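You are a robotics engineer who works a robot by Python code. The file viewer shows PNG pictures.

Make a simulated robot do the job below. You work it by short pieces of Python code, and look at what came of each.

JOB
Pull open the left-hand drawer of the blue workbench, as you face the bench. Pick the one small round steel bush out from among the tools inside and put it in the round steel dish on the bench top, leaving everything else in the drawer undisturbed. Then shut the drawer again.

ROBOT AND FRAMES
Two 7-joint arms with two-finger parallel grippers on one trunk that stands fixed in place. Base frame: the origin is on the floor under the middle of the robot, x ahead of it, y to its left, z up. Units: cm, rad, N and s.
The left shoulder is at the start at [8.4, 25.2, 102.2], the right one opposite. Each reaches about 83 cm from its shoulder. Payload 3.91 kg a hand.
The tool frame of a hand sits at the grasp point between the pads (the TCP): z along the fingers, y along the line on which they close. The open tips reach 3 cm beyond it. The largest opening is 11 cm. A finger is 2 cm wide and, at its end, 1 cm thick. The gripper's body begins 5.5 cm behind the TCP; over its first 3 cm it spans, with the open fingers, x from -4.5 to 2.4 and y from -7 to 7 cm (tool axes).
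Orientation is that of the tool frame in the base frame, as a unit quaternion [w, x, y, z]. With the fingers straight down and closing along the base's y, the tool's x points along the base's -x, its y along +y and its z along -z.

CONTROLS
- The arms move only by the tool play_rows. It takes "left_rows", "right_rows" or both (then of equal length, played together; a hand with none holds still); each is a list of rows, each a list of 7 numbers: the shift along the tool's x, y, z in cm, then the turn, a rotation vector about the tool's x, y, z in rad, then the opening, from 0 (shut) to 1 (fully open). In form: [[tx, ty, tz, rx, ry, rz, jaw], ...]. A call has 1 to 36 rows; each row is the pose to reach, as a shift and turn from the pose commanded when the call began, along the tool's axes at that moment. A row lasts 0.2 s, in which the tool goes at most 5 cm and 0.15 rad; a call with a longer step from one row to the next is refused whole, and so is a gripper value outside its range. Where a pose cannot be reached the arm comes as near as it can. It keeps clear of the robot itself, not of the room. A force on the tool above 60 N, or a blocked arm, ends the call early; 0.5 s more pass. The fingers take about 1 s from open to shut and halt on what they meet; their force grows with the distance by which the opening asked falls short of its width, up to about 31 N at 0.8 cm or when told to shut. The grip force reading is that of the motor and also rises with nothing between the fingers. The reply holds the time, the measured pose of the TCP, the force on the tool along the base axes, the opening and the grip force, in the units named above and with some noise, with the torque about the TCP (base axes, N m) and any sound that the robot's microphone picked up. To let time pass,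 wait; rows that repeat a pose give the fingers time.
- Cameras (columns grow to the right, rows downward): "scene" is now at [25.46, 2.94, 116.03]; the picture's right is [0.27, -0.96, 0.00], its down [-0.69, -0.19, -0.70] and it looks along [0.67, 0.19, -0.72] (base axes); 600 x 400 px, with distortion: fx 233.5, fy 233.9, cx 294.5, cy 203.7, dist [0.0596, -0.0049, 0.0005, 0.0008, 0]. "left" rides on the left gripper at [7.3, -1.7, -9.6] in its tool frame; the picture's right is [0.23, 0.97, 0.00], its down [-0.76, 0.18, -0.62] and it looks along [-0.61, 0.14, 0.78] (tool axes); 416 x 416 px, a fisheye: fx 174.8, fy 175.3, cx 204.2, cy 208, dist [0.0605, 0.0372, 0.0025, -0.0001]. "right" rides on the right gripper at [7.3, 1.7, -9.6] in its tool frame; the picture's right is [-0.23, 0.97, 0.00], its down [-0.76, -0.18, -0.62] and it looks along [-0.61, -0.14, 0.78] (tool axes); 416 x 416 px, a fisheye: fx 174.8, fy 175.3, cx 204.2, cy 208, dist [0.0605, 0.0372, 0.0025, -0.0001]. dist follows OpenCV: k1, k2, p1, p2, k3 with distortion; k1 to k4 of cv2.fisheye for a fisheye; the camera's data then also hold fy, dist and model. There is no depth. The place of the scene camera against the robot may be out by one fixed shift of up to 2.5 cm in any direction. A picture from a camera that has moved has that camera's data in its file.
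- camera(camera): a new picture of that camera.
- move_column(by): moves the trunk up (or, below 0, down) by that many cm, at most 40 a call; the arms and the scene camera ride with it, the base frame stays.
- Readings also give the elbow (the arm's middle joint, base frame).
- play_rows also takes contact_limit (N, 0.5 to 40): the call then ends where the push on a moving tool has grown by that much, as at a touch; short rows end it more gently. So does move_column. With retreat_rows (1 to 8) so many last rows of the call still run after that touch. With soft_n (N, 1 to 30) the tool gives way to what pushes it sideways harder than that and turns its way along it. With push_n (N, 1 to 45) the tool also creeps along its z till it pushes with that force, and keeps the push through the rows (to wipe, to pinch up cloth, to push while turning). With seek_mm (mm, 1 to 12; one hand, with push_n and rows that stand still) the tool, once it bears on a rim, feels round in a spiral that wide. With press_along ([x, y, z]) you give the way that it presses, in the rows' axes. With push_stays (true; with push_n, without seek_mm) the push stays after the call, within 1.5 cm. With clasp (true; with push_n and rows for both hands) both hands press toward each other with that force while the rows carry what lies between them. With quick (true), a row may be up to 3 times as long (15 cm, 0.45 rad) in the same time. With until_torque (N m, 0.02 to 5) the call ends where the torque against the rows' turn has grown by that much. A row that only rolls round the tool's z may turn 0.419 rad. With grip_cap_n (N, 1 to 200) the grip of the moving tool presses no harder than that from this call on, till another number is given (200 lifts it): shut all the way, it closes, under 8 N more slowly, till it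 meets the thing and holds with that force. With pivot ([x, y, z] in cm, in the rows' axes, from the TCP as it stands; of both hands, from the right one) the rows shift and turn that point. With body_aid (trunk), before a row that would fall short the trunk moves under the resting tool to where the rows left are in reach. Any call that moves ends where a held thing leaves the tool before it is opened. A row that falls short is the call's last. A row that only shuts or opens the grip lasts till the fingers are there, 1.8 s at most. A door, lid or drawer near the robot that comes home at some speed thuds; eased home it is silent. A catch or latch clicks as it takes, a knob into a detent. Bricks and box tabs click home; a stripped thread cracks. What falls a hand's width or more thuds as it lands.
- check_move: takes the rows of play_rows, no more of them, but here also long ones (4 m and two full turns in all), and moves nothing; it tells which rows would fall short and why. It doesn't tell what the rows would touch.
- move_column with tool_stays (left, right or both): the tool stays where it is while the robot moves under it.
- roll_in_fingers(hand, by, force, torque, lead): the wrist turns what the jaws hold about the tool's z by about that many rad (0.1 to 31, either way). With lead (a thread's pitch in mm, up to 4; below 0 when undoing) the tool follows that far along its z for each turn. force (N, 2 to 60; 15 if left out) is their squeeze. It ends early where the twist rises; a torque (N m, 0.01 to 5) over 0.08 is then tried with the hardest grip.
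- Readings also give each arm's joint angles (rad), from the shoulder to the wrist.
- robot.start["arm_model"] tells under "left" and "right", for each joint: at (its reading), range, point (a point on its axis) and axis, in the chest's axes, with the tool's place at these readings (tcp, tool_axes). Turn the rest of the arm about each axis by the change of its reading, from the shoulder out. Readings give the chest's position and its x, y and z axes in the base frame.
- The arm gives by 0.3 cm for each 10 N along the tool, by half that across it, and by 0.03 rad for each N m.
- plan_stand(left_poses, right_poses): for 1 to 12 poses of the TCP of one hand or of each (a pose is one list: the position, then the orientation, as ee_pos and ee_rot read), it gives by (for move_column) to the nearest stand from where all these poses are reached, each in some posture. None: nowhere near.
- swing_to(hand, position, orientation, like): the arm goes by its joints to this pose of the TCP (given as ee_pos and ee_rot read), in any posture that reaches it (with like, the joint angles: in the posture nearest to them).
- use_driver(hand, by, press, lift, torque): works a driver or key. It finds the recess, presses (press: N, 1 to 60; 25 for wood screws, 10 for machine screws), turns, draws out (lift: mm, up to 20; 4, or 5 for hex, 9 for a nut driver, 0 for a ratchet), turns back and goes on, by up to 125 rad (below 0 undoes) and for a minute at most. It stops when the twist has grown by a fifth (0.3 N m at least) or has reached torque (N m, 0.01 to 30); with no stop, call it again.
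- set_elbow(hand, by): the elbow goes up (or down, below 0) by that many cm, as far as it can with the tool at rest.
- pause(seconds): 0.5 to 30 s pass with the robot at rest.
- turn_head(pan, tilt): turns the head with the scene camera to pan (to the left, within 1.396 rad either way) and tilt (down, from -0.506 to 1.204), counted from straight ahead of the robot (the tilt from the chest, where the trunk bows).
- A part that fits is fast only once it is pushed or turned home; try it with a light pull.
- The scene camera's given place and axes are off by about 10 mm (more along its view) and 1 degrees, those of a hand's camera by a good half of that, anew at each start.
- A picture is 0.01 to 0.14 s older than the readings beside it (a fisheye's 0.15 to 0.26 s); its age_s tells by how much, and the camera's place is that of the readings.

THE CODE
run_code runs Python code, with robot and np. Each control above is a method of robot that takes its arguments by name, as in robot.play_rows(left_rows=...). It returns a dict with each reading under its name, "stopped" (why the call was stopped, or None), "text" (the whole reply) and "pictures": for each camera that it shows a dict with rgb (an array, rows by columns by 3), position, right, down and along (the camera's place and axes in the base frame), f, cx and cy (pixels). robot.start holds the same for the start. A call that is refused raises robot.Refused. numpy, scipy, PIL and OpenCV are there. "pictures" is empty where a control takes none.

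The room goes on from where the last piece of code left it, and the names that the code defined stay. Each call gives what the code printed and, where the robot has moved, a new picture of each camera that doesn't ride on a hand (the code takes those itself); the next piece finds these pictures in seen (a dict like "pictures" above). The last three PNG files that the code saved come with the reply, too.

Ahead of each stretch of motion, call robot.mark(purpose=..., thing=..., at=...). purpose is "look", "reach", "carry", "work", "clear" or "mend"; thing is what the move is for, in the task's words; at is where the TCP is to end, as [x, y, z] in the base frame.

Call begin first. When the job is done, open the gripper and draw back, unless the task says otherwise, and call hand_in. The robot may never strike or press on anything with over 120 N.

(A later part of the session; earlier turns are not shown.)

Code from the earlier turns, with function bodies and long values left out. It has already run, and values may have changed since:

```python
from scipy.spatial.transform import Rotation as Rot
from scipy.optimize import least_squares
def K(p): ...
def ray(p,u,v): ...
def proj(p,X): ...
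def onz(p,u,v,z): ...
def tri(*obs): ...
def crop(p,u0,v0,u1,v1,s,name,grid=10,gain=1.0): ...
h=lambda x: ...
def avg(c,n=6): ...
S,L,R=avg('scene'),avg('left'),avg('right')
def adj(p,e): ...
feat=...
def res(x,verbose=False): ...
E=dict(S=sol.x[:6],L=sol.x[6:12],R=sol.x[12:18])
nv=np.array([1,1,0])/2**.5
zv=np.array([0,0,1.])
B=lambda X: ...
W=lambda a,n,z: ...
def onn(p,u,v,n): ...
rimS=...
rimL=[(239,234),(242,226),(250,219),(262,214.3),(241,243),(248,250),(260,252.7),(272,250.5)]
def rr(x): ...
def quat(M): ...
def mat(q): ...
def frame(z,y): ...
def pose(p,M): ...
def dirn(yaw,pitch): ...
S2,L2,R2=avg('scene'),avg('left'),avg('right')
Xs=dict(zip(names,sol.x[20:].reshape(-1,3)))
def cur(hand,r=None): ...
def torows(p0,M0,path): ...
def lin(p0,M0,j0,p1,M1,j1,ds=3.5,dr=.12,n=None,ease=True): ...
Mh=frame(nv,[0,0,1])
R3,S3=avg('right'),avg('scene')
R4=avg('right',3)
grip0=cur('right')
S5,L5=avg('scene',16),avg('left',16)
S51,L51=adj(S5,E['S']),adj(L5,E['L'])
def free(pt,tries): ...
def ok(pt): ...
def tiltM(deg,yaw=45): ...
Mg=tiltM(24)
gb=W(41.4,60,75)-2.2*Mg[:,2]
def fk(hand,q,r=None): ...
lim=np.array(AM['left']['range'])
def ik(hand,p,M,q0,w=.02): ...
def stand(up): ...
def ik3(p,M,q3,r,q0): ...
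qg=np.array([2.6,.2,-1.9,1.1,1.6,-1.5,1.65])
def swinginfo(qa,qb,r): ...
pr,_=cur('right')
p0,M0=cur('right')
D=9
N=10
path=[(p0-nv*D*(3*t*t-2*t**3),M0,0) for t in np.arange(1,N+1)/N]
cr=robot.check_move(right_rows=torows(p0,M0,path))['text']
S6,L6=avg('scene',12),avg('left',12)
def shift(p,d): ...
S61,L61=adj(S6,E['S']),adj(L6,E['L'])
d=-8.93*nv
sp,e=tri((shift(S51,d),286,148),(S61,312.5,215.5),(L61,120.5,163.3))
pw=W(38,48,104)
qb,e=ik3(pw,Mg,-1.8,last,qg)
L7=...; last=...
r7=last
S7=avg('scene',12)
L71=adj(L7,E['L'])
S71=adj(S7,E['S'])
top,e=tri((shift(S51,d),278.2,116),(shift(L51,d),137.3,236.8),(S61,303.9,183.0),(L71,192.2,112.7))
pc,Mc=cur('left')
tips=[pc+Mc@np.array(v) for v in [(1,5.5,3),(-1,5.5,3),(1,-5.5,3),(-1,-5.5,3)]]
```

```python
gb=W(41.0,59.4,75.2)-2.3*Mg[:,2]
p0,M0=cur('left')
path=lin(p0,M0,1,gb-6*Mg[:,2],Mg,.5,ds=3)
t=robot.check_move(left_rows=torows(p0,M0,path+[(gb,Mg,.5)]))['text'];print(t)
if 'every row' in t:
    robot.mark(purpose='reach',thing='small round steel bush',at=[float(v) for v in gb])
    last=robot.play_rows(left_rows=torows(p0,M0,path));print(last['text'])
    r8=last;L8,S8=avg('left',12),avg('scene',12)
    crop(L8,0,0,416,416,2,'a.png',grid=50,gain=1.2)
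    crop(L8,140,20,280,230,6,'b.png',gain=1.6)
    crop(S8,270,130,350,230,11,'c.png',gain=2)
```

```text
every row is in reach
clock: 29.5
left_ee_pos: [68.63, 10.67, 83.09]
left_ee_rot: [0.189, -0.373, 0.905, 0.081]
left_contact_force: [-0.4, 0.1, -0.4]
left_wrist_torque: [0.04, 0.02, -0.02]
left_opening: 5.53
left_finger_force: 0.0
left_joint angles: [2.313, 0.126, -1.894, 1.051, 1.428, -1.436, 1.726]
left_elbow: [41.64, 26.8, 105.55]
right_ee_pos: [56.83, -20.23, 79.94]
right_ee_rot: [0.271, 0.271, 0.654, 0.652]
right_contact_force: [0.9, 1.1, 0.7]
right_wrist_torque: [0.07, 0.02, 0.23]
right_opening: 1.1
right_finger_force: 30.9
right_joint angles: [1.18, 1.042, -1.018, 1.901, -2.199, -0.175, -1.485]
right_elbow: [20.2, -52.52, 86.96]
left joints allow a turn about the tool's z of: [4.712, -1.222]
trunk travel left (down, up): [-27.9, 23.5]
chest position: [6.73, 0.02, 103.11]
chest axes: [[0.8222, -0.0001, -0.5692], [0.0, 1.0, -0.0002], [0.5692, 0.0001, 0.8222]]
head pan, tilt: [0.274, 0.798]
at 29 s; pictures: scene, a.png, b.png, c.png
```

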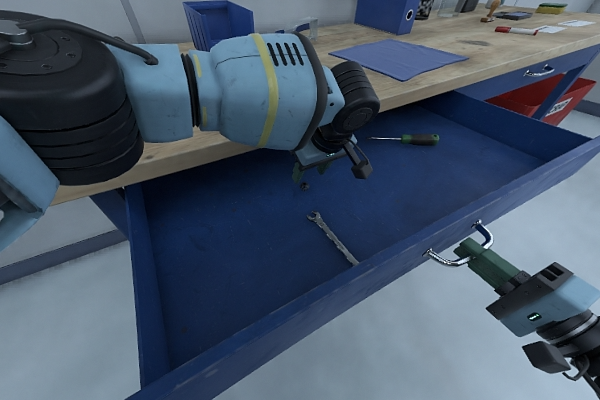

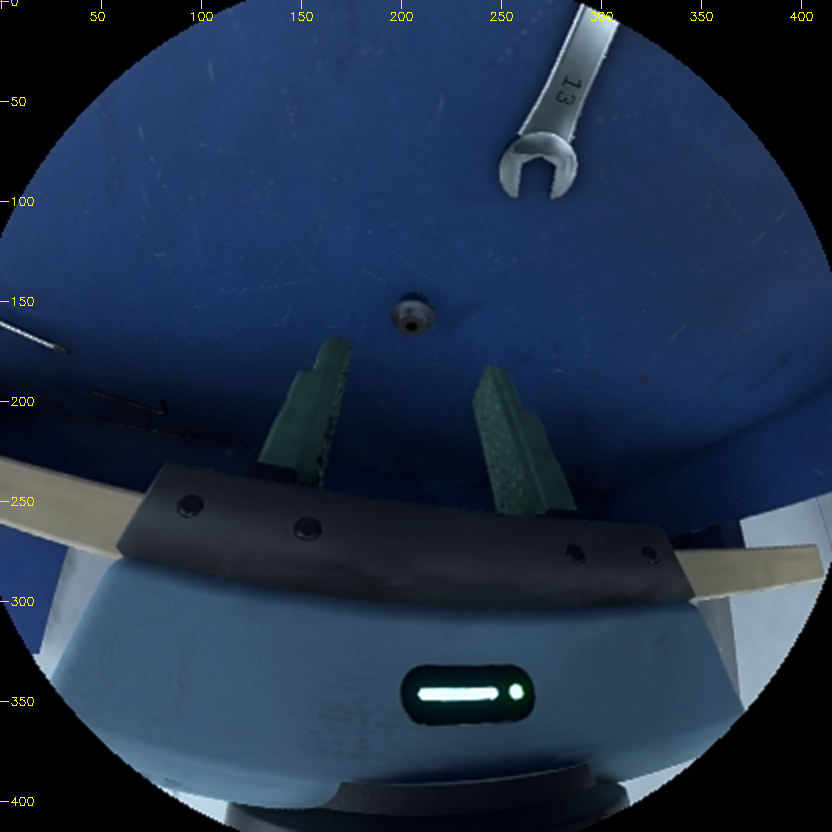

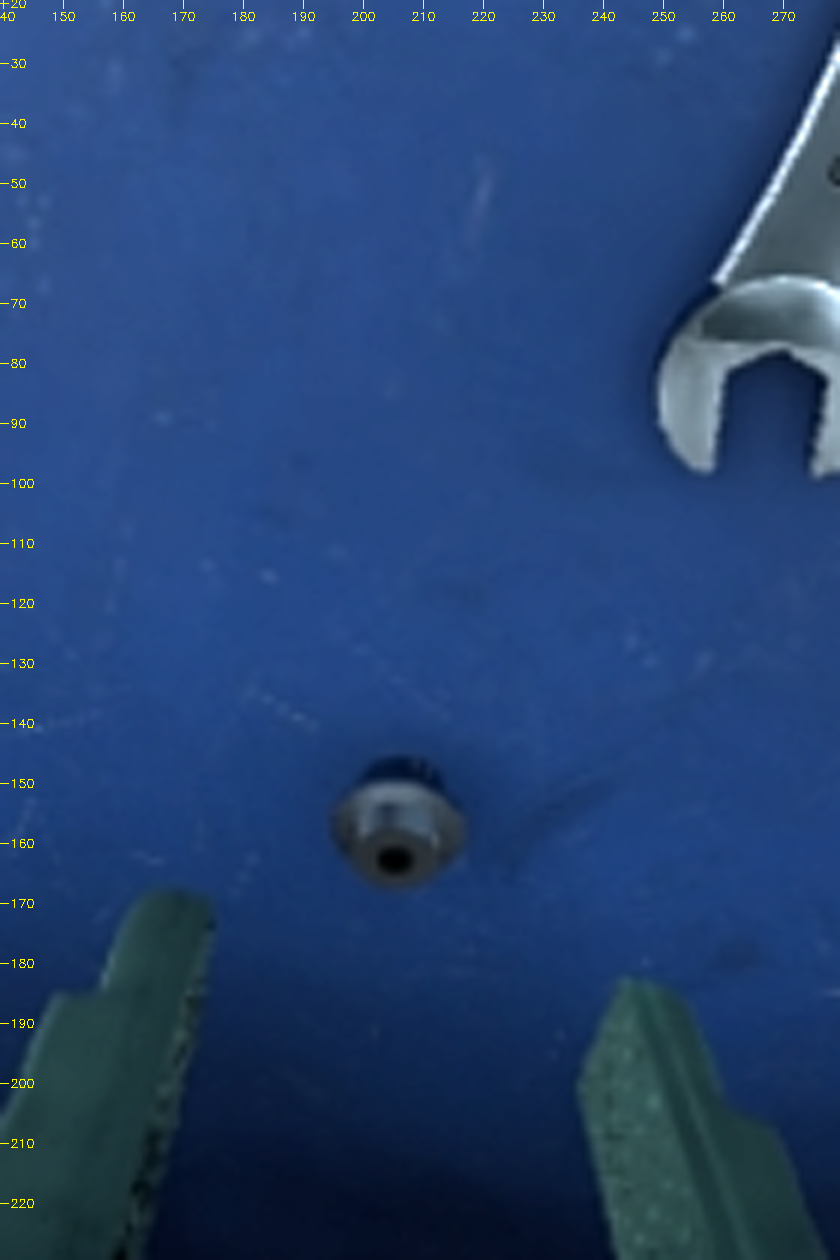

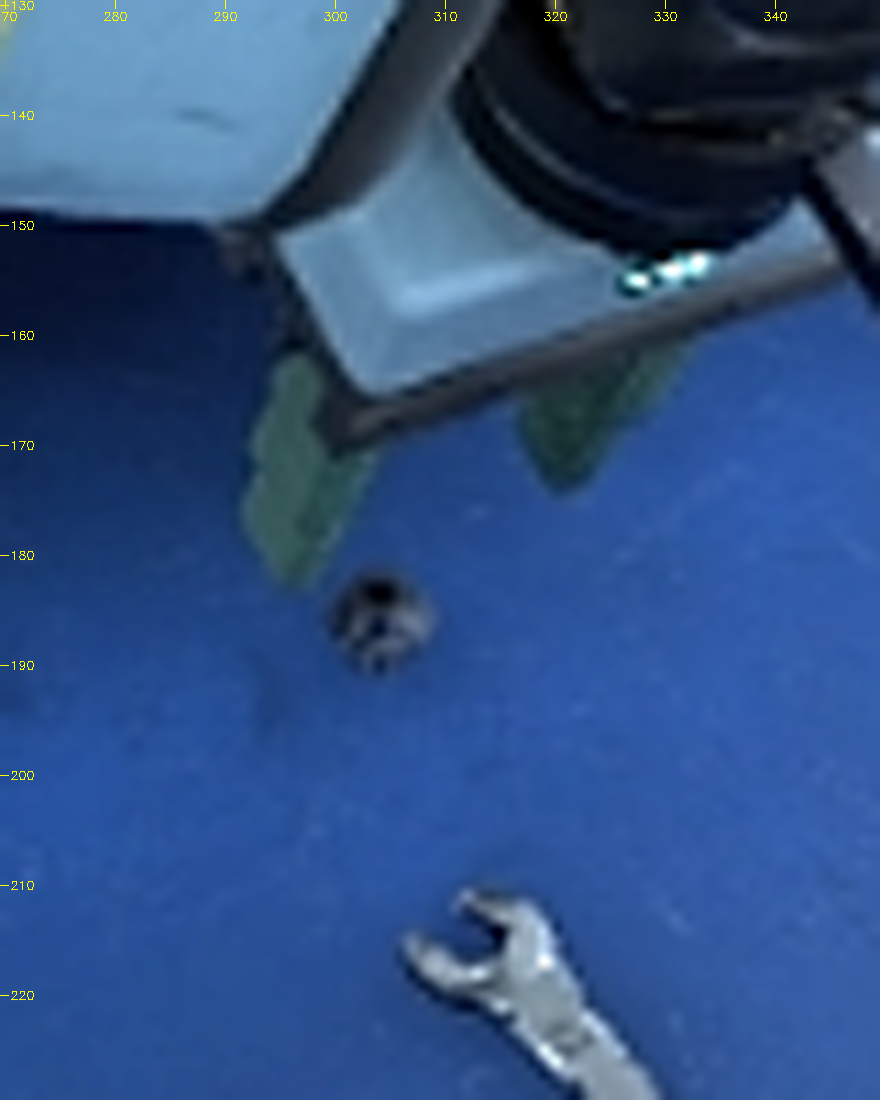

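```python
views=dict(S=(S,'S'),L=(L,'L'),R=(R,'R'),S2=(S2,'S'),R3=(R3,'R'),R4=(R4,'R'),S5=(shift(S5,d),'S'),L5=(shift(L5,d),'L'),S6=(S6,'S'),S7=(S7,'S'),L7=(L7,'L'),S8=(S8,'S'),L8=(L8,'L'))
F={k:(t,dict(o)) for k,(t,o) in feat.items()}
F['k5'][1]['L7']=(210.5,183.8);F['k2'][1]['L7']=(303.2,205.2);F['k1'][1]['L7']=(317,207.6);F['c'][1]['L7']=(352.3,213.7);F['k5'][1]['S7']=(266.8,127.8)
F['s1'][1]['S2']=(233.5,262.8);F['s2'][1]['S2']=(196,261.3);F['k2'][1]['S2']=(48.5,60.5)
F['m1']=('',dict(S=(307.2,144.2),S2=(304.5,88.8),R3=(196.7,96),R4=(191,105)))
F['m2']=('',dict(S=(344.8,131.8),S2=(354,77.8),R3=(217,186)))
F['top']=('',dict(S5=(278.2,116),L5=(137.3,236.8),S6=(303.9,183),L7=(192.1,113.2),L8=(205.2,162.7),S8=(304,183.2)))
F['col']=('',dict(S5=(278.3,119.3),L7=(192.6,110.9),L8=(205.8,157.3),S6=(303.7,185.5),S8=(304.2,185.8)))
F['jaw']=('',dict(L7=(216.4,71.3),L8=(269.7,77.7),S8=(315,217.3)))
F['fl1']=('',dict(L7=(225.3,126.3),L8=(262,178.5)))
F['fl2']=('',dict(L7=(196,62.5),L8=(220,52)))
TP=[('L7',r7,1,1,(272,189)),('L7',r7,-1,1,(263.3,205.5)),('L7',r7,1,-1,(142,163.5)),('L7',r7,-1,-1,(141.5,183.5)),
('L8',r8,1,1,(243.3,182.3)),('L8',r8,-1,1,(235.5,200.5)),('L8',r8,1,-1,(175.3,169.5)),
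('S7',r7,1,1,(295,108.8)),('S7',r7,1,-1,(362,91)),('S7',r7,-1,-1,(355.3,81.3)),
('S8',r8,1,1,(298,183)),('S8',r8,1,-1,(320,174.3)),('S8',r8,-1,-1,(316.3,168.3))]
vn=list(views);fn=list(F)
X0=np.array([tri(*[(adj(views[c][0],E[views[c][1]]),*uv) for c,uv in F[n][1].items()])[0] for n in fn])
o1=22;o2=o1+6*len(vn)
def camsof(x): return {v:adj(views[v][0],x[6*'SLR'.index(views[v][1]):][:6]+x[o1+6*i:o1+6*i+6]) for i,v in enumerate(vn)}
def res2(x,verbose=False):
    C=camsof(x);H,Hs,w,l=x[18:22];X=x[o2:].reshape(-1,3)
    r=list(x[0:3]/[1,1,1.5])+list(x[3:6]/.012)
    for i in (6,12): r+=list(x[i:i+3]/.45)+list(x[i+3:i+6]/.007)
    r+=list((x[o1:o2].reshape(-1,6)/[.05,.05,.05,.002,.002,.002]).ravel())+[(w-.95)/.08,(l-2.95)/.08]
    for v in vn:
        ii=[i for i,n in enumerate(fn) if v in F[n][1]]
        e=proj(C[v],X[ii])-np.array([F[fn[i]][1][v] for i in ii]);r+=list(e.ravel()/.5)
        if verbose: print(v,np.abs(e).max().round(2))
    for n,Xi in zip(fn,X):
        if F[n][0]: r.append((Xi[2]-dict(T=H,S=Hs,F=0)[F[n][0]])/.1)
    for v,rr_,sx,sy,uv in TP:
        p,M=cur('left',rr_);e=proj(C[v],p+M@[sx*w,sy*rr_['left_opening']/2,l])[0]-uv;r+=list(e/.7)
        if verbose: print(v,sx,sy,e.round(1))
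    return np.array(r)
s2=least_squares(res2,np.r_[E['S'],E['L'],E['R'],89.4,23.5,.95,2.95,np.zeros(6*len(vn)),X0.ravel()],x_scale='jac',max_nfev=20)
res2(s2.x,True);print(s2.x[:22])
X2=dict(zip(fn,s2.x[o2:].reshape(-1,3)))
for n in ['top','col','jaw','fl1','fl2','m1','m2','k5','c']: print(n,B(X2[n]))
E2=dict(S=s2.x[:6],L=s2.x[6:12],R=s2.x[12:18]);C2=camsof(s2.x)
c=C2['L8'];zc=X2['col'][2]
print('collar dia',np.linalg.norm(onz(c,194.5,156.5,zc)-onz(c,217,158,zc)),'body',np.linalg.norm(onz(c,198.3,162,X2['top'][2])-onz(c,212.3,163,X2['top'][2])))
print('base',B(onn(c,206.5,145.5,B(X2['top'])[1]-.75)),B(onn(C2['S5'],278.3,125.7,B(X2['top'])[1]-.7)))
```

```text
S 0.35
L 0.64
R 0.61
S2 0.24
R3 0.63
R4 0.49
S5 0.19
L5 0.39
S6 0.2
S7 0.19
L7 0.7
S8 0.67
L8 0.29
L7 1 1 [-0.1  0.2]
L7 -1 1 [0.1 0.2]
L7 1 -1 [ 0.5 -0.1]
L7 -1 -1 [ 0.4 -0.1]
L8 1 1 [-0.4  0.1]
L8 -1 1 [ 0.1 -0.2]
L8 1 -1 [ 0.1 -0.6]
S7 1 1 [ 0.1 -0.6]
S7 1 -1 [-0.1  0.1]
S7 -1 -1 [0.1 0.2]
S8 1 1 [ 1.5 -0.8]
S8 1 -1 [0.2 0.4]
S8 -1 -1 [ 0.2 -0.2]
[ 0.443 -0.968  2.946 -0.007  0.002 -0.005 -0.188 -0.171  0.19  -0.006 -0.004  0.009 -0.244  0.304 -0.386  0.004  0.003 -0.007 89.835 24.205  0.935  2.936]
top [41.103 59.127 76.326]
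col [41.095 59.015 75.631]
jaw [38.277 49.757 74.899]
fl1 [32.917 62.018 74.196]
fl2 [42.221 49.265 74.154]
m1 [48.151 69.554 79.775]
m2 [61.181 69.781 79.66 ]
k5 [34.85  64.677 89.82 ]
c [-4.714 64.013 89.731]
collar dia 2.370608508609601 body 1.446069587485652
base [41.25  58.377 74.491] [40.707 58.427 74.629]
at 29 s; pictures: none, as the robot has not moved
```

```python
col=W(41.1,59.07,75.45)
gb=col-0.25*Mg[:,0]-2.3*Mg[:,2]
p0,M0=cur('left')
path=lin(p0,M0,.5,gb,Mg,.4,n=7)
robot.mark(purpose='reach',thing='small round steel bush',at=[float(v) for v in gb])
last=robot.play_rows(left_rows=torows(p0,M0,path),contact_limit=5);print(last['text'])
r9=last;L9,S9=avg('left',8),avg('scene',8)
p,M=cur('left');print(B(gb),B(p),M.T@(col-p))
print(proj(adj(L9,E2['L']),[X2['top'],X2['col']]))
crop(L9,150,140,270,250,8,'b.png',gain=1.8)
crop(S9,270,140,350,230,11,'c.png',gain=2)
```

```text
clock: 32.5
left_ee_pos: [70.18, 11.97, 77.84]
left_ee_rot: [0.192, -0.377, 0.903, 0.079]
left_contact_force: [-0.5, -0.1, 0.8]
left_wrist_torque: [0.0, 0.01, 0.0]
left_opening: 4.52
left_finger_force: 0.1
left_joint angles: [2.225, 0.11, -1.934, 0.955, 1.391, -1.34, 1.7]
left_elbow: [41.9, 25.86, 102.23]
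right_ee_pos: [56.83, -20.23, 79.94]
right_ee_rot: [0.271, 0.271, 0.654, 0.652]
right_contact_force: [-0.5, -0.1, 0.1]
right_wrist_torque: [0.06, -0.02, 0.23]
right_opening: 1.1
right_finger_force: 30.9
right_joint angles: [1.18, 1.042, -1.014, 1.902, -2.199, -0.171, -1.485]
right_elbow: [20.23, -52.67, 86.75]
left joints allow a turn about the tool's z of: [4.712, -1.222]
trunk travel left (down, up): [-27.9, 23.6]
chest position: [6.73, -0.0, 103.06]
chest axes: [[0.822, 0.0, -0.5695], [0.0, 1.0, 0.0], [0.5695, 0.0, 0.822]]
head pan, tilt: [0.274, 0.798]
stopped in row 7 (left hand): the force on the tool changed by as much as was asked; the commanded pose now lies on the row's line, as far along as the tool got
[41.1   58.363 77.653] [41.161 58.089 77.84 ] [0.074 0.061 2.583]
[[205.273 197.663]
 [206.418 189.462]]
at 33 s; pictures: scene, b.png, c.png
```

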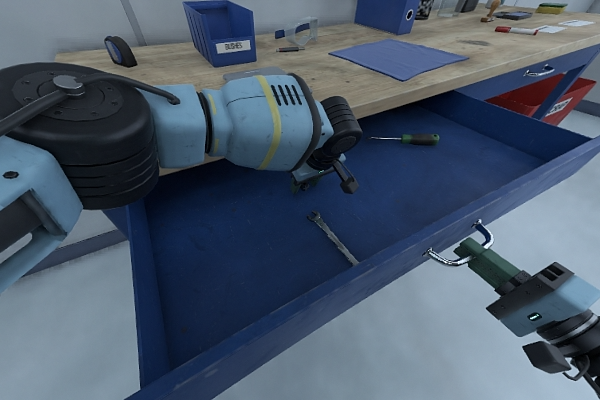

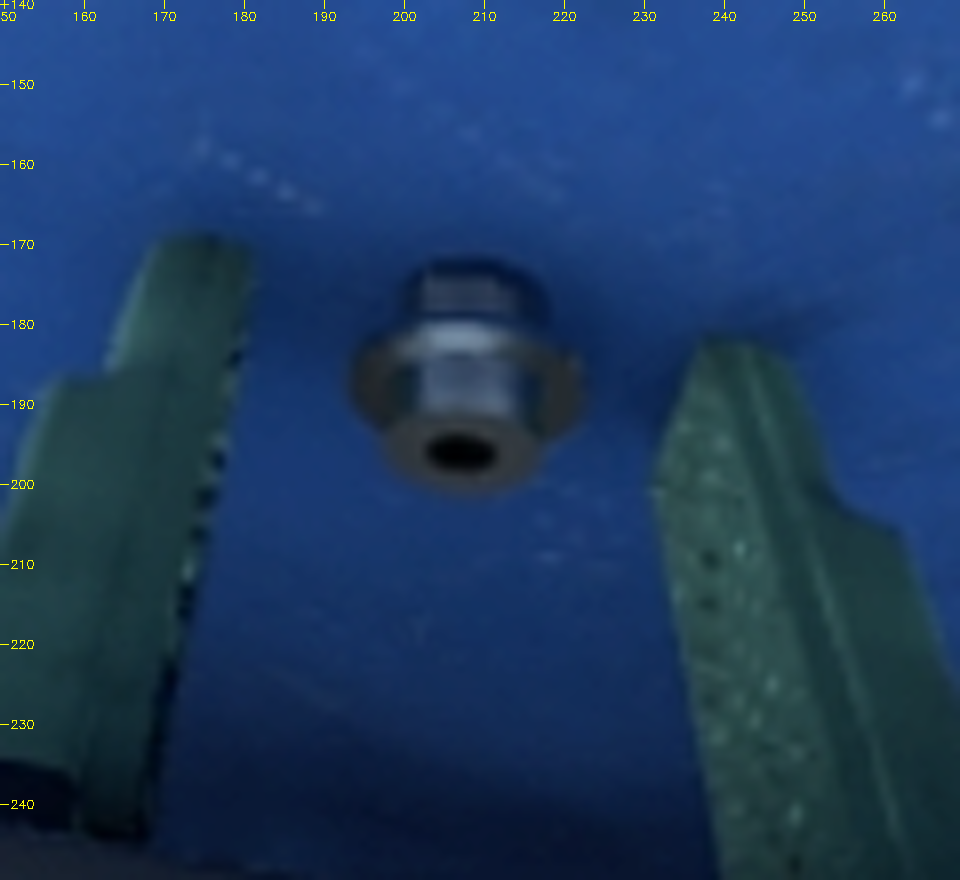

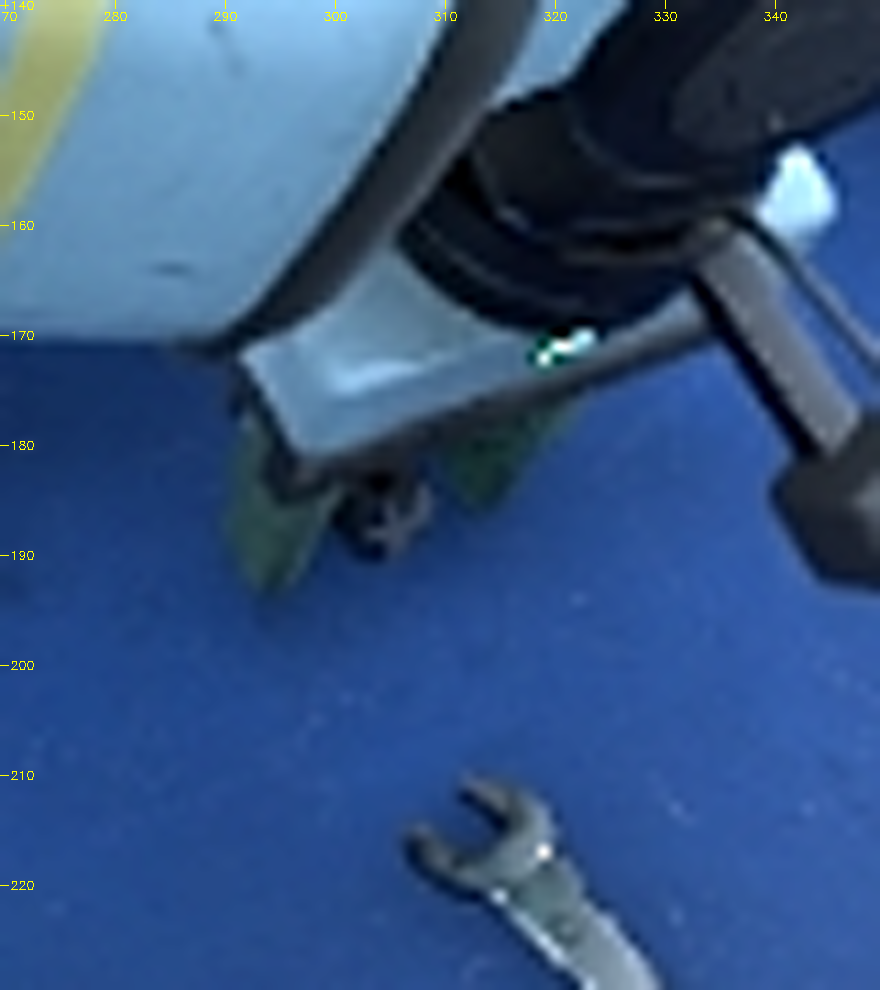

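```python
last=robot.play_rows(left_rows=[[0,0.1,0,0,0,0,0]],grip_cap_n=18);print(last['text'])
L10=avg('left',6)
crop(L10,150,140,270,250,8,'b.png',gain=1.8)
# dish again with the refined cameras
Sd,Ld=C2['S'],C2['L']
def rr(x):
    return [np.linalg.norm(onz(Sd,*uv,x[2])[:2]-x[:2])-x[3] for uv in rimS]+[np.linalg.norm(onz(Ld,*uv,x[2])[:2]-x[:2])-x[3] for uv in rimL]
s=least_squares(rr,[65,52,94,8]);dish=s.x;print(dish,B(dish[:3]),np.abs(s.fun).max())
for z in (90,90.5,91):
    print(z,[round(np.linalg.norm(onz(Sd,*uv,z)[:2]-dish[:2]),1) for uv in [(85,109),(101,102.5),(122,98.5),(138,100)]],[round(np.linalg.norm(onz(Ld,*uv,z)[:2]-dish[:2]),1) for uv in [(243,236),(250,241.5),(260,243.3),(270,241)]])
```

```text
clock: 33.6
left_ee_pos: [70.1, 12.0, 77.9]
left_ee_rot: [0.193, -0.377, 0.902, 0.08]
left_contact_force: [-0.5, 0.5, 0.6]
left_wrist_torque: [0.02, -0.02, 0.01]
left_opening: 2.3
left_finger_force: 17.6
left_joint angles: [2.224, 0.11, -1.932, 0.956, 1.389, -1.342, 1.7]
left_elbow: [41.68, 26.03, 102.47]
right_ee_pos: [56.83, -20.23, 79.94]
right_ee_rot: [0.271, 0.271, 0.654, 0.652]
right_contact_force: [-1.4, 0.1, -0.1]
right_wrist_torque: [0.03, 0.01, 0.19]
right_opening: 1.1
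right_finger_force: 31.7
right_joint angles: [1.18, 1.042, -1.014, 1.902, -2.199, -0.173, -1.485]
right_elbow: [19.76, -52.55, 86.69]
left joints allow a turn about the tool's z of: [4.712, -1.222]
trunk travel left (down, up): [-27.9, 23.6]
chest position: [6.74, -0.0, 103.06]
chest axes: [[0.8219, 0.0, -0.5696], [0.0, 1.0, 0.0], [0.5696, 0.0, 0.8219]]
head pan, tilt: [0.274, 0.798]
[64.971 52.463 94.13   7.39 ] [ 8.844 83.039 94.13 ] 0.6352216545881602
90 [np.float64(9.5), np.float64(10.2), np.float64(10.4), np.float64(9.1)] [np.float64(6.6), np.float64(7.6), np.float64(8.4), np.float64(8.6)]
90.5 [np.float64(8.2), np.float64(8.8), np.float64(9.0), np.float64(8.0)] [np.float64(6.4), np.float64(7.1), np.float64(7.8), np.float64(7.9)]
91 [np.float64(7.0), np.float64(7.3), np.float64(7.6), np.float64(6.9)] [np.float64(6.1), np.float64(6.6), np.float64(7.1), np.float64(7.2)]
at 34 s; pictures: scene, b.png
```

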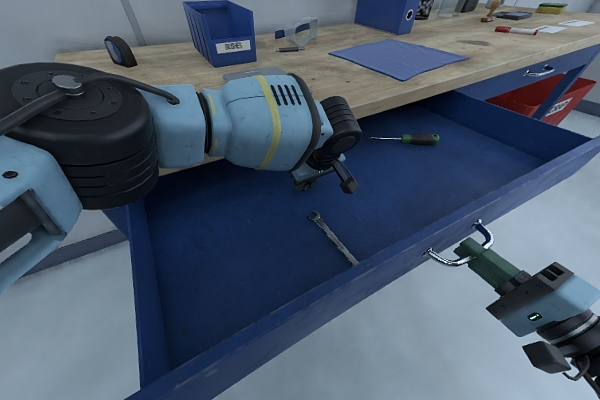

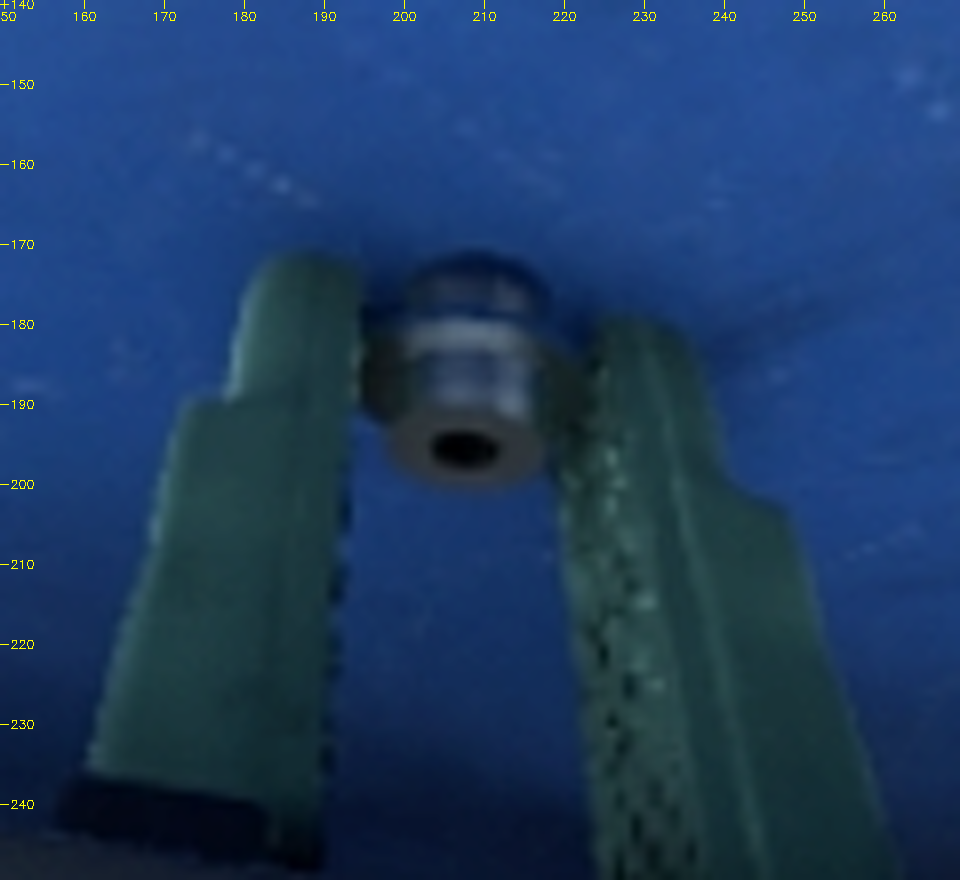

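```python
from scipy.interpolate import make_interp_spline, BSpline
def bpath(ctrl,N):
    ctrl=np.array(ctrl);k=min(3,len(ctrl)-1)
    kn=np.r_[[0]*k,np.linspace(0,1,len(ctrl)-k+1),[1]*k]
    pts=BSpline(kn,ctrl,k)(np.linspace(0,1,500));s=np.r_[0,np.cumsum(np.linalg.norm(np.diff(pts,axis=0),axis=1))]
    t=np.arange(1,N+1)/N;t=.15*t+.85*(3*t*t-2*t**3)
    return np.stack([np.interp(t*s[-1],s,pts[:,i]) for i in range(3)],1)
p0,M0=cur('left')
over=W(8.85,82.1,98)
pts=bpath([p0,W(41.1,56.5,84),W(41,52.5,93),W(36,55,103),W(20,70,104),W(8.85,82,104),over],28)
print(np.array([B(p) for p in pts]).round(1))
path=[(p,Mg,0) for p in pts]
t=robot.check_move(left_rows=torows(p0,M0,path+[(over-4*zv,Mg,0)]))['text'];print(t)
if 'every row' in t:
    robot.mark(purpose='carry',thing='small round steel bush',at=[float(v) for v in over-3.7*zv])
    last=robot.play_rows(left_rows=torows(p0,M0,path));print(last['text'])
    r11=last;L11,S11=avg('left',6),avg('scene',6)
    crop(L11,0,0,416,416,2.5,'b.png',grid=50)
    crop(S11,20,10,200,140,6,'c.png',gain=1.3)
```

```text
[[ 41.1  57.9  78.4]
 [ 41.1  57.7  79.4]
 [ 41.1  57.3  80.7]
 [ 41.1  56.8  82.2]
 [ 41.   56.2  84.1]
 [ 41.   55.5  86.3]
 [ 40.8  54.8  88.6]
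 [ 40.4  54.1  91.2]
 [ 39.8  53.8  94. ]
 [ 38.7  54.   96.9]
 [ 37.   54.9  99.3]
 [ 34.8  56.6 101.1]
 [ 32.4  58.6 102.2]
 [ 30.   60.8 102.9]
 [ 27.5  63.  103.3]
 [ 25.1  65.3 103.6]
 [ 22.8  67.6 103.7]
 [ 20.6  69.8 103.8]
 [ 18.4  72.  103.9]
 [ 16.4  74.1 103.9]
 [ 14.5  76.  103.7]
 [ 12.8  77.8 103.4]
 [ 11.3  79.4 102.8]
 [ 10.1  80.6 101.9]
 [  9.4  81.5 100.7]
 [  9.   81.9  99.5]
 [  8.9  82.1  98.6]
 [  8.8  82.1  98. ]]
every row is in reach
clock: 39.7
left_ee_pos: [64.36, 51.94, 97.81]
left_ee_rot: [0.193, -0.373, 0.904, 0.079]
left_contact_force: [-0.5, 1.0, 0.6]
left_wrist_torque: [0.0, 0.03, 0.02]
left_opening: 2.3
left_finger_force: 17.3
left_joint angles: [2.604, 0.942, -1.864, 1.19, 1.426, -1.487, 0.998]
left_elbow: [28.53, 50.47, 110.03]
right_ee_pos: [56.83, -20.23, 79.94]
right_ee_rot: [0.271, 0.271, 0.654, 0.652]
right_contact_force: [-0.5, 0.1, 0.2]
right_wrist_torque: [-0.04, -0.02, -0.23]
right_opening: 1.1
right_finger_force: 30.7
right_joint angles: [1.18, 1.042, -1.016, 1.901, -2.199, -0.173, -1.485]
right_elbow: [20.25, -52.91, 86.92]
left joints allow a turn about the tool's z of: [4.014, -1.92]
trunk travel left (down, up): [-27.9, 23.6]
chest position: [6.73, -0.0, 103.09]
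chest axes: [[0.8221, 0.0, -0.5693], [0.0, 1.0, 0.0], [0.5693, 0.0, 0.8221]]
head pan, tilt: [0.274, 0.798]
at 40 s; pictures: scene, b.png, c.png
```

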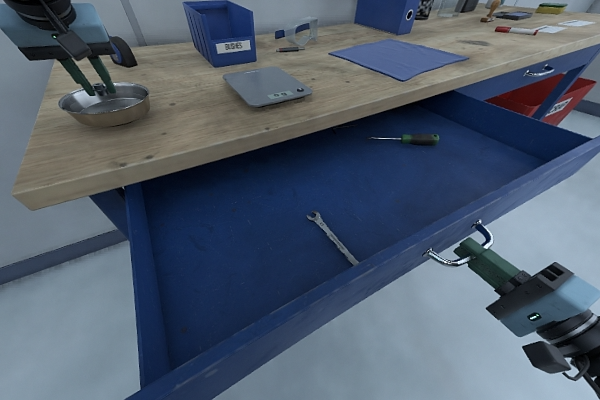

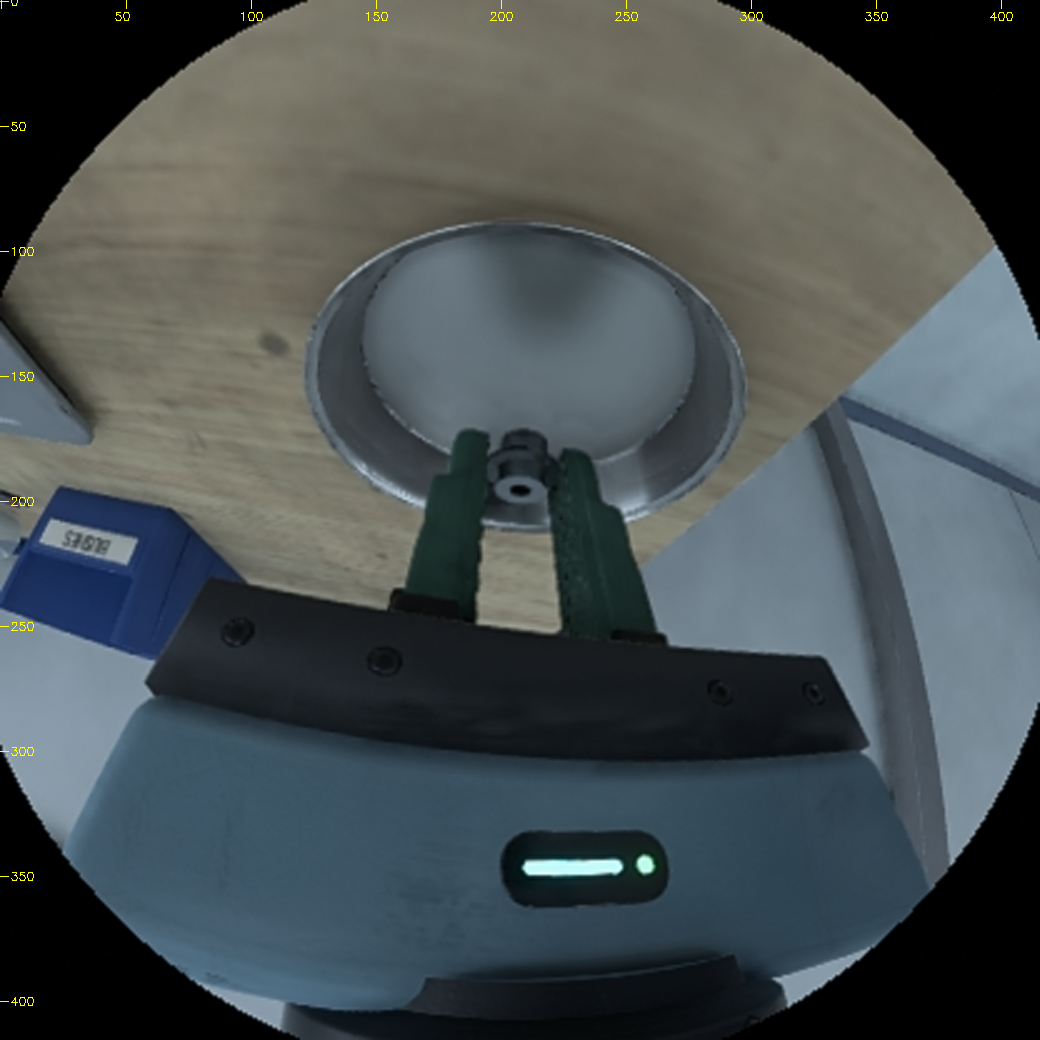

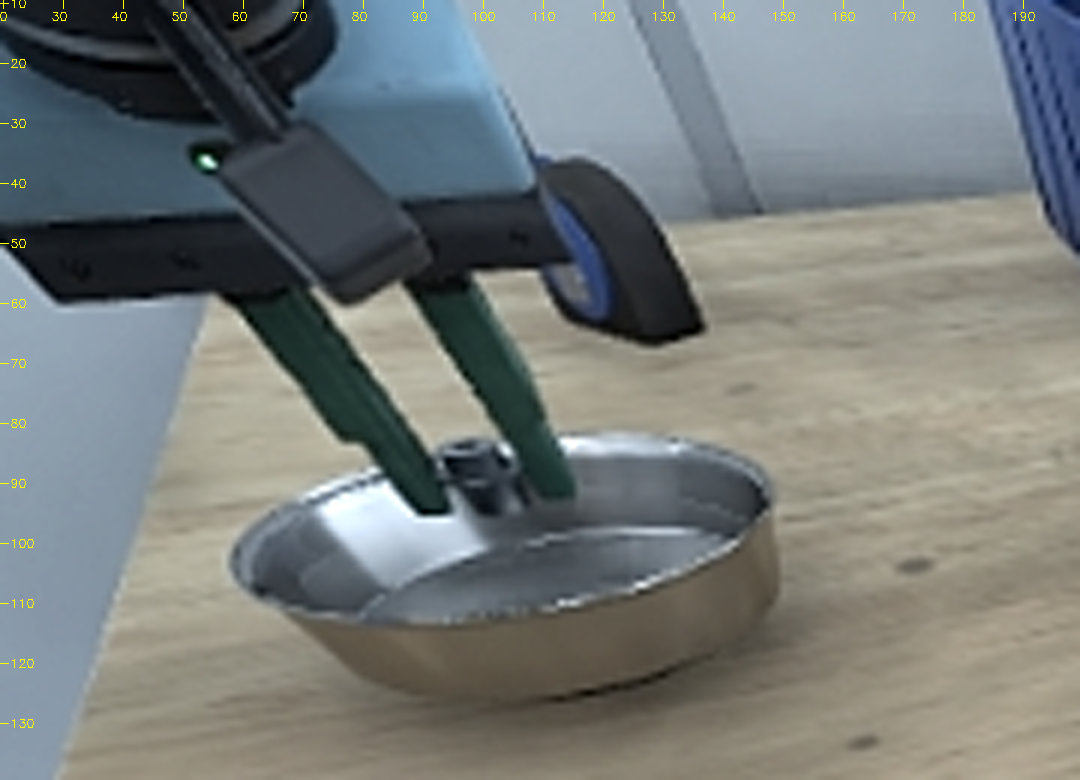

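```python
p0,M0=cur('left')
dz=[.5,1,1.5,2,2.4,2.7,2.95,3.15,3.35,3.55,3.75,3.95,4.15,4.35,4.55]
path=[(p0-z*zv,M0,0) for z in dz]
robot.mark(purpose='carry',thing='small round steel bush',at=[float(v) for v in p0-3.4*zv])
last=robot.play_rows(left_rows=torows(p0,M0,path),contact_limit=4);print(last['text'])
L12,S12=avg('left',4),avg('scene',4)
crop(L12,80,60,340,280,4,'b.png',grid=20)
crop(S12,20,10,200,140,6,'c.png',gain=1.3)
```

```text
clock: 42.5
left_ee_pos: [64.23, 52.07, 94.64]
left_ee_rot: [0.193, -0.373, 0.904, 0.079]
left_contact_force: [0.1, -0.2, 0.6]
left_wrist_torque: [0.01, -0.02, 0.0]
left_opening: 2.3
left_finger_force: 16.7
left_joint angles: [2.545, 0.97, -1.857, 1.236, 1.4, -1.436, 1.033]
left_elbow: [28.74, 51.15, 108.68]
right_ee_pos: [56.83, -20.23, 79.94]
right_ee_rot: [0.271, 0.271, 0.654, 0.652]
right_contact_force: [0.3, -0.6, -0.8]
right_wrist_torque: [-0.07, -0.01, -0.19]
right_opening: 1.1
right_finger_force: 31.2
right_joint angles: [1.18, 1.042, -1.016, 1.901, -2.199, -0.173, -1.485]
right_elbow: [20.25, -52.91, 86.92]
left joints allow a turn about the tool's z of: [4.014, -1.92]
trunk travel left (down, up): [-27.9, 23.5]
chest position: [6.73, -0.0, 103.08]
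chest axes: [[0.8221, 0.0, -0.5693], [0.0, 1.0, 0.0], [0.5693, 0.0, 0.8221]]
head pan, tilt: [0.274, 0.798]
stopped in row 12 (left hand): the force on the tool changed by as much as was asked; the commanded pose now lies on the row's line, as far along as the tool got
at 43 s; pictures: scene, b.png, c.png
```

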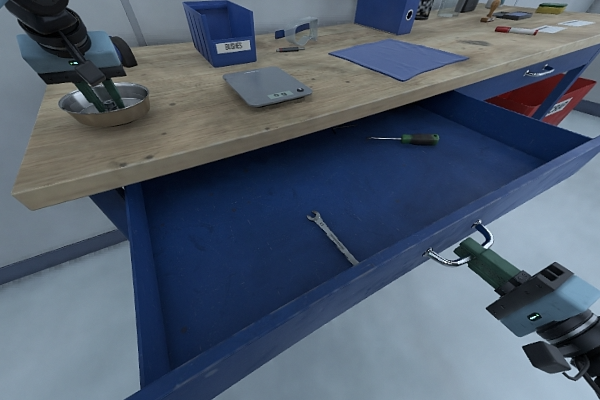

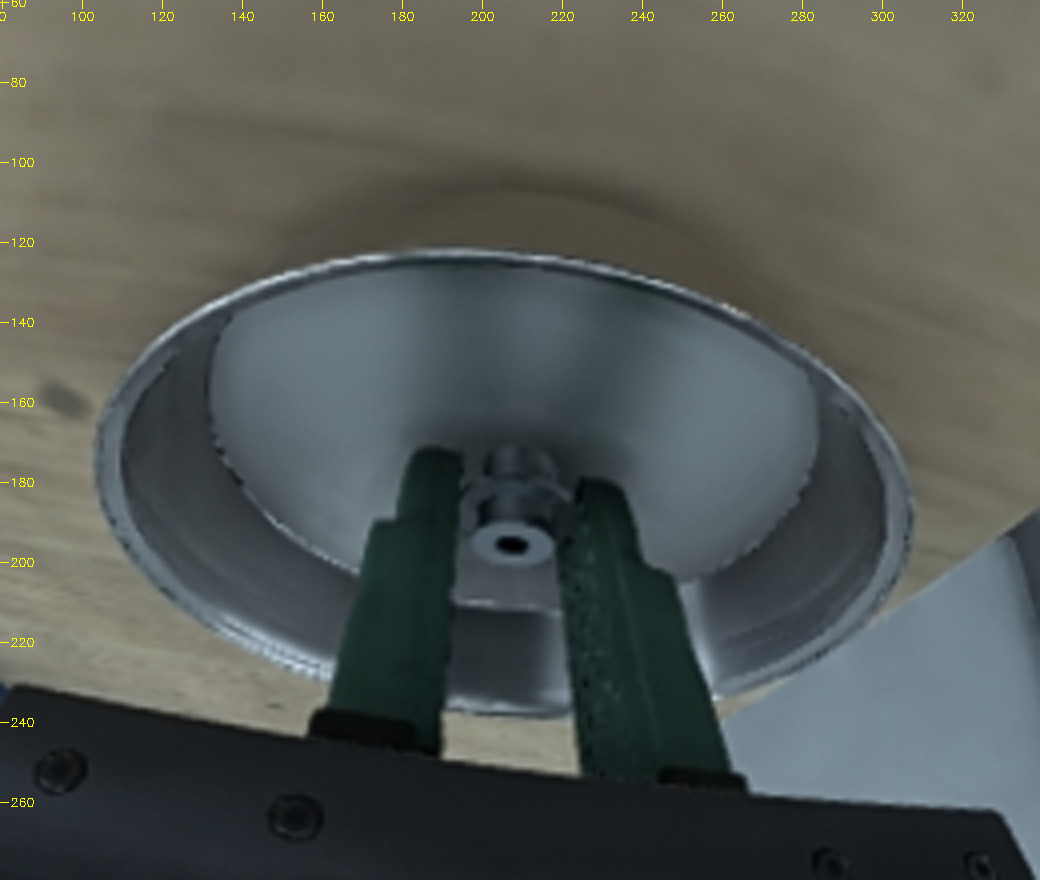

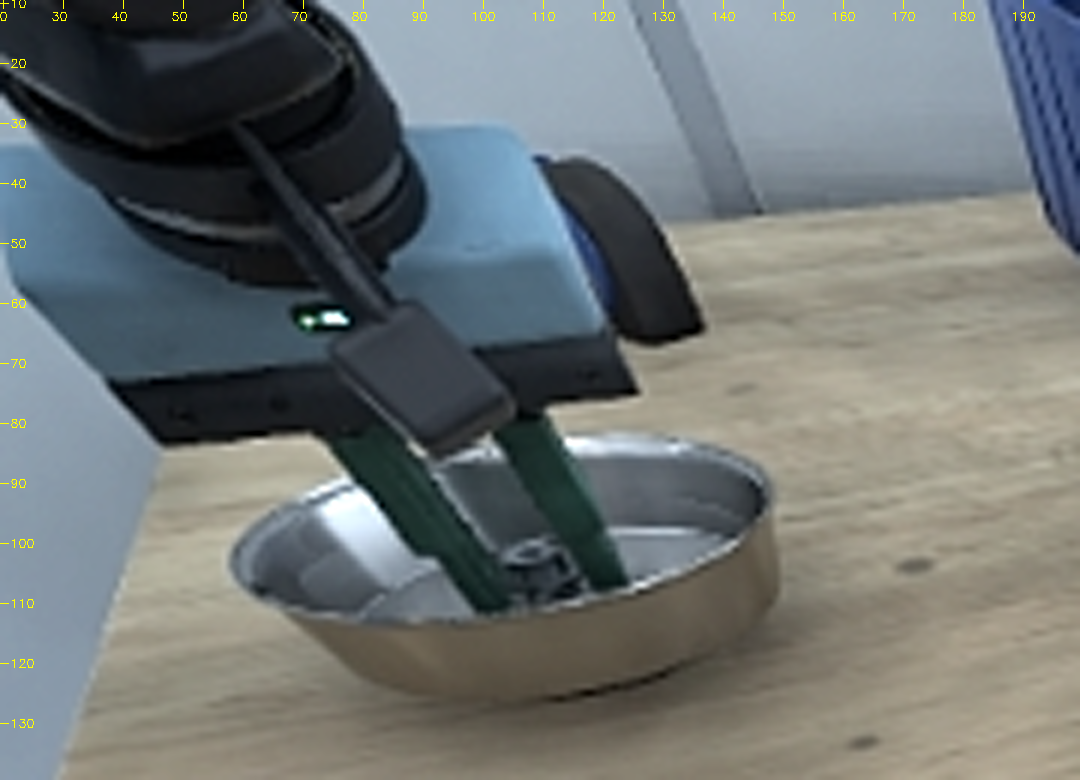

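```python
def margin(q): return np.min(np.minimum(q-lim[:,0],lim[:,1]-q))
for up in (0,2,4,6,8):
    def f(q): 
        a,b,_=fk('right',q,stand(up));return np.r_[a-(grip0[0]+.5*nv),30*Rot.from_matrix(Mh.T@b).as_rotvec(),.01*(q[2]+1.7)]
    s=least_squares(f,[2.2,0,-1.7,.7,-1.9,-.25,-1]);print(up,s.x,np.linalg.norm(s.fun))
for a,n,z,tilt,yaw in [(-4,64,111,35,35),(-2,66,111,35,45),(0,70,112,40,45),(-8,60,108,40,30),(-10,60,106,45,20),(0,62,110,45,20)]:
    out=[]
    for up,dz_ in ((14.3,0),(2.3,12)):
        best=max([ik3(W(a,n,z-dz_),tiltM(tilt,yaw),q3,stand(up),qg)[0] for q3 in (-2.1,-1.9,-1.7,-1.5)],key=margin)
        out.append((best.round(2),round(margin(best),2),B(fk('left',best,stand(up))[2][3]).round(0)))
    print((a,n,z,tilt,yaw),*out[0],*out[1])
```

```text
0 [ 2.225 -0.031 -1.7    0.593 -2.356 -0.215 -0.742] 2.6277465754344285e-14
2 [ 2.165 -0.092 -1.7    0.456 -2.478 -0.286 -0.636] 6.978034181791303e-14
4 [ 2.095 -0.217 -1.691  0.188 -2.652 -0.415 -0.479] 0.20517084424513218
6 [ 2.038 -0.214 -1.61   0.188 -2.705 -0.416 -0.524] 1.018254063802756
8 [ 1.98  -0.212 -1.506  0.188 -2.791 -0.416 -0.558] 1.8829102989661977
(-4, 64, 111, 35, 35) [ 2.88  1.4  -1.5   2.03  1.43 -1.98  1.08] 0.03 [-30.  51. 108.] [ 3.06  1.45 -1.5   2.1   1.47 -2.03  1.09] -0.1 [-30.  52.  95.]
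(-2, 66, 111, 35, 45) [ 2.81  1.3  -1.5   1.95  1.34 -2.02  1.23] -0.01 [-27.  52. 109.] [ 2.98  1.35 -1.5   2.02  1.39 -2.06  1.25] -0.06 [-27.  54.  96.]
(0, 70, 112, 40, 45) [ 2.76  1.24 -1.5   1.84  1.21 -1.93  1.16] 0.07 [-26.  53. 110.] [ 2.93  1.29 -1.5   1.92  1.24 -1.98  1.17] 0.03 [-25.  55.  97.]
(-8, 60, 108, 40, 30) [ 2.96  1.63 -1.5   2.29  1.44 -1.94  1.02] 0.01 [-35.  48. 103.] [ 3.16  1.67 -1.5   2.34  1.5  -2.01  1.01] -0.2 [-34.  49.  90.]
(-10, 60, 106, 45, 20) [ 2.97  1.82 -1.5   2.36  1.43 -1.78  0.76] -0.0 [-38.  44.  98.] [ 3.2   1.87 -1.5   2.4   1.48 -1.87  0.74] -0.23 [-36.  46.  84.]
(0, 62, 110, 45, 20) [ 2.86  1.46 -1.5   2.2   1.38 -1.74  0.98] 0.11 [-31.  50. 106.] [ 3.05  1.51 -1.5   2.27  1.44 -1.79  0.99] -0.08 [-31.  52.  93.]
at 43 s; pictures: none, as the robot has not moved
```

```python
a,n,z,tilt,yaw=-20,70,102,40,45
for up,dz_ in ((14.3,0),(0,14.3)):
    best=max([ik3(W(a,n,z-dz_),tiltM(tilt,yaw),q3,stand(up),np.array(last['left_joint angles']))[0] for q3 in (-2.1,-1.9,-1.7,-1.5,-1.2)],key=margin)
    print(best.round(2),round(margin(best),2),B(fk('left',best,stand(up))[2][3]).round(0))
p0,M0=cur('left');park=W(a,n,z);Mp=tiltM(tilt,yaw)
pts=bpath([p0,p0+5*zv,W(7,80,105),W(-6,75,105),park],16)
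rv=Rot.from_matrix(M0.T@Mp).as_rotvec()
sm=lambda t:(lambda u:3*u*u-2*u**3)(np.clip(t,0,1))
path=[(p,M0@Rot.from_rotvec(rv*sm((i-4)/11)).as_matrix(),.45) for i,p in enumerate(pts)]
print(np.array([B(p) for p in pts]).round(1))
t=robot.check_move(left_rows=torows(p0,M0,path))['text'];print(t)
if 'every row' in t and margin(best)>.12:
    robot.mark(purpose='clear',thing='small round steel bush',at=[float(v) for v in park])
    last=robot.play_rows(left_rows=[[0,0,0,0,0,0,.45]]);print(last['left_opening'],last['stopped'])
    last=robot.play_rows(left_rows=torows(p0,M0,path));print(last['text'])
    L13,S13=avg('left',4),avg('scene',8)
    crop(L13,0,0,416,416,2,'b.png',grid=50)
    crop(S13,20,10,200,140,6,'c.png',gain=1.3)
```

```text
[ 2.34  1.91 -1.2   2.07  1.22 -1.61  0.83] 0.4 [-41.  40. 102.]
[ 2.54  2.   -1.2   2.12  1.26 -1.64  0.78] 0.36 [-40.  40.  86.]
[[  8.6  82.2  95.4]
 [  8.5  82.2  96.7]
 [  8.3  81.9  98.6]
 [  7.6  81.3 100.8]
 [  6.   80.3 102.7]
 [  3.5  79.  103.9]
 [  0.5  77.7 104.4]
 [ -2.5  76.4 104.5]
 [ -5.7  75.2 104.3]
 [ -8.7  74.1 104. ]
 [-11.5  73.1 103.6]
 [-14.1  72.1 103.2]
 [-16.3  71.3 102.8]
 [-18.1  70.7 102.4]
 [-19.3  70.2 102.1]
 [-20.   70.  102. ]]
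every row is in reach
5.0 None
clock: 46.8
left_ee_pos: [35.33, 63.51, 101.93]
left_ee_rot: [0.318, -0.36, 0.867, 0.132]
left_contact_force: [-0.5, 0.5, 0.3]
left_wrist_torque: [0.0, 0.03, -0.01]
left_opening: 5.0
left_finger_force: 0.0
left_joint angles: [2.512, 1.895, -1.319, 2.077, 1.189, -1.674, 0.812]
left_elbow: [0.58, 57.9, 100.02]
right_ee_pos: [56.83, -20.28, 79.88]
right_ee_rot: [0.271, 0.271, 0.654, 0.652]
right_contact_force: [-0.5, -0.2, 0.0]
right_wrist_torque: [-0.02, 0.0, -0.11]
right_opening: 1.1
right_finger_force: 30.9
right_joint angles: [1.178, 1.042, -1.014, 1.902, -2.197, -0.173, -1.487]
right_elbow: [19.91, -52.37, 86.79]
left joints allow a turn about the tool's z of: [3.84, -2.269]
trunk travel left (down, up): [-27.9, 23.5]
chest position: [6.74, -0.01, 103.04]
chest axes: [[0.8219, 0.0001, -0.5697], [0.0, 1.0, 0.0001], [0.5697, 0.0, 0.8219]]
head pan, tilt: [0.274, 0.798]
at 47 s; pictures: scene, b.png, c.png
```

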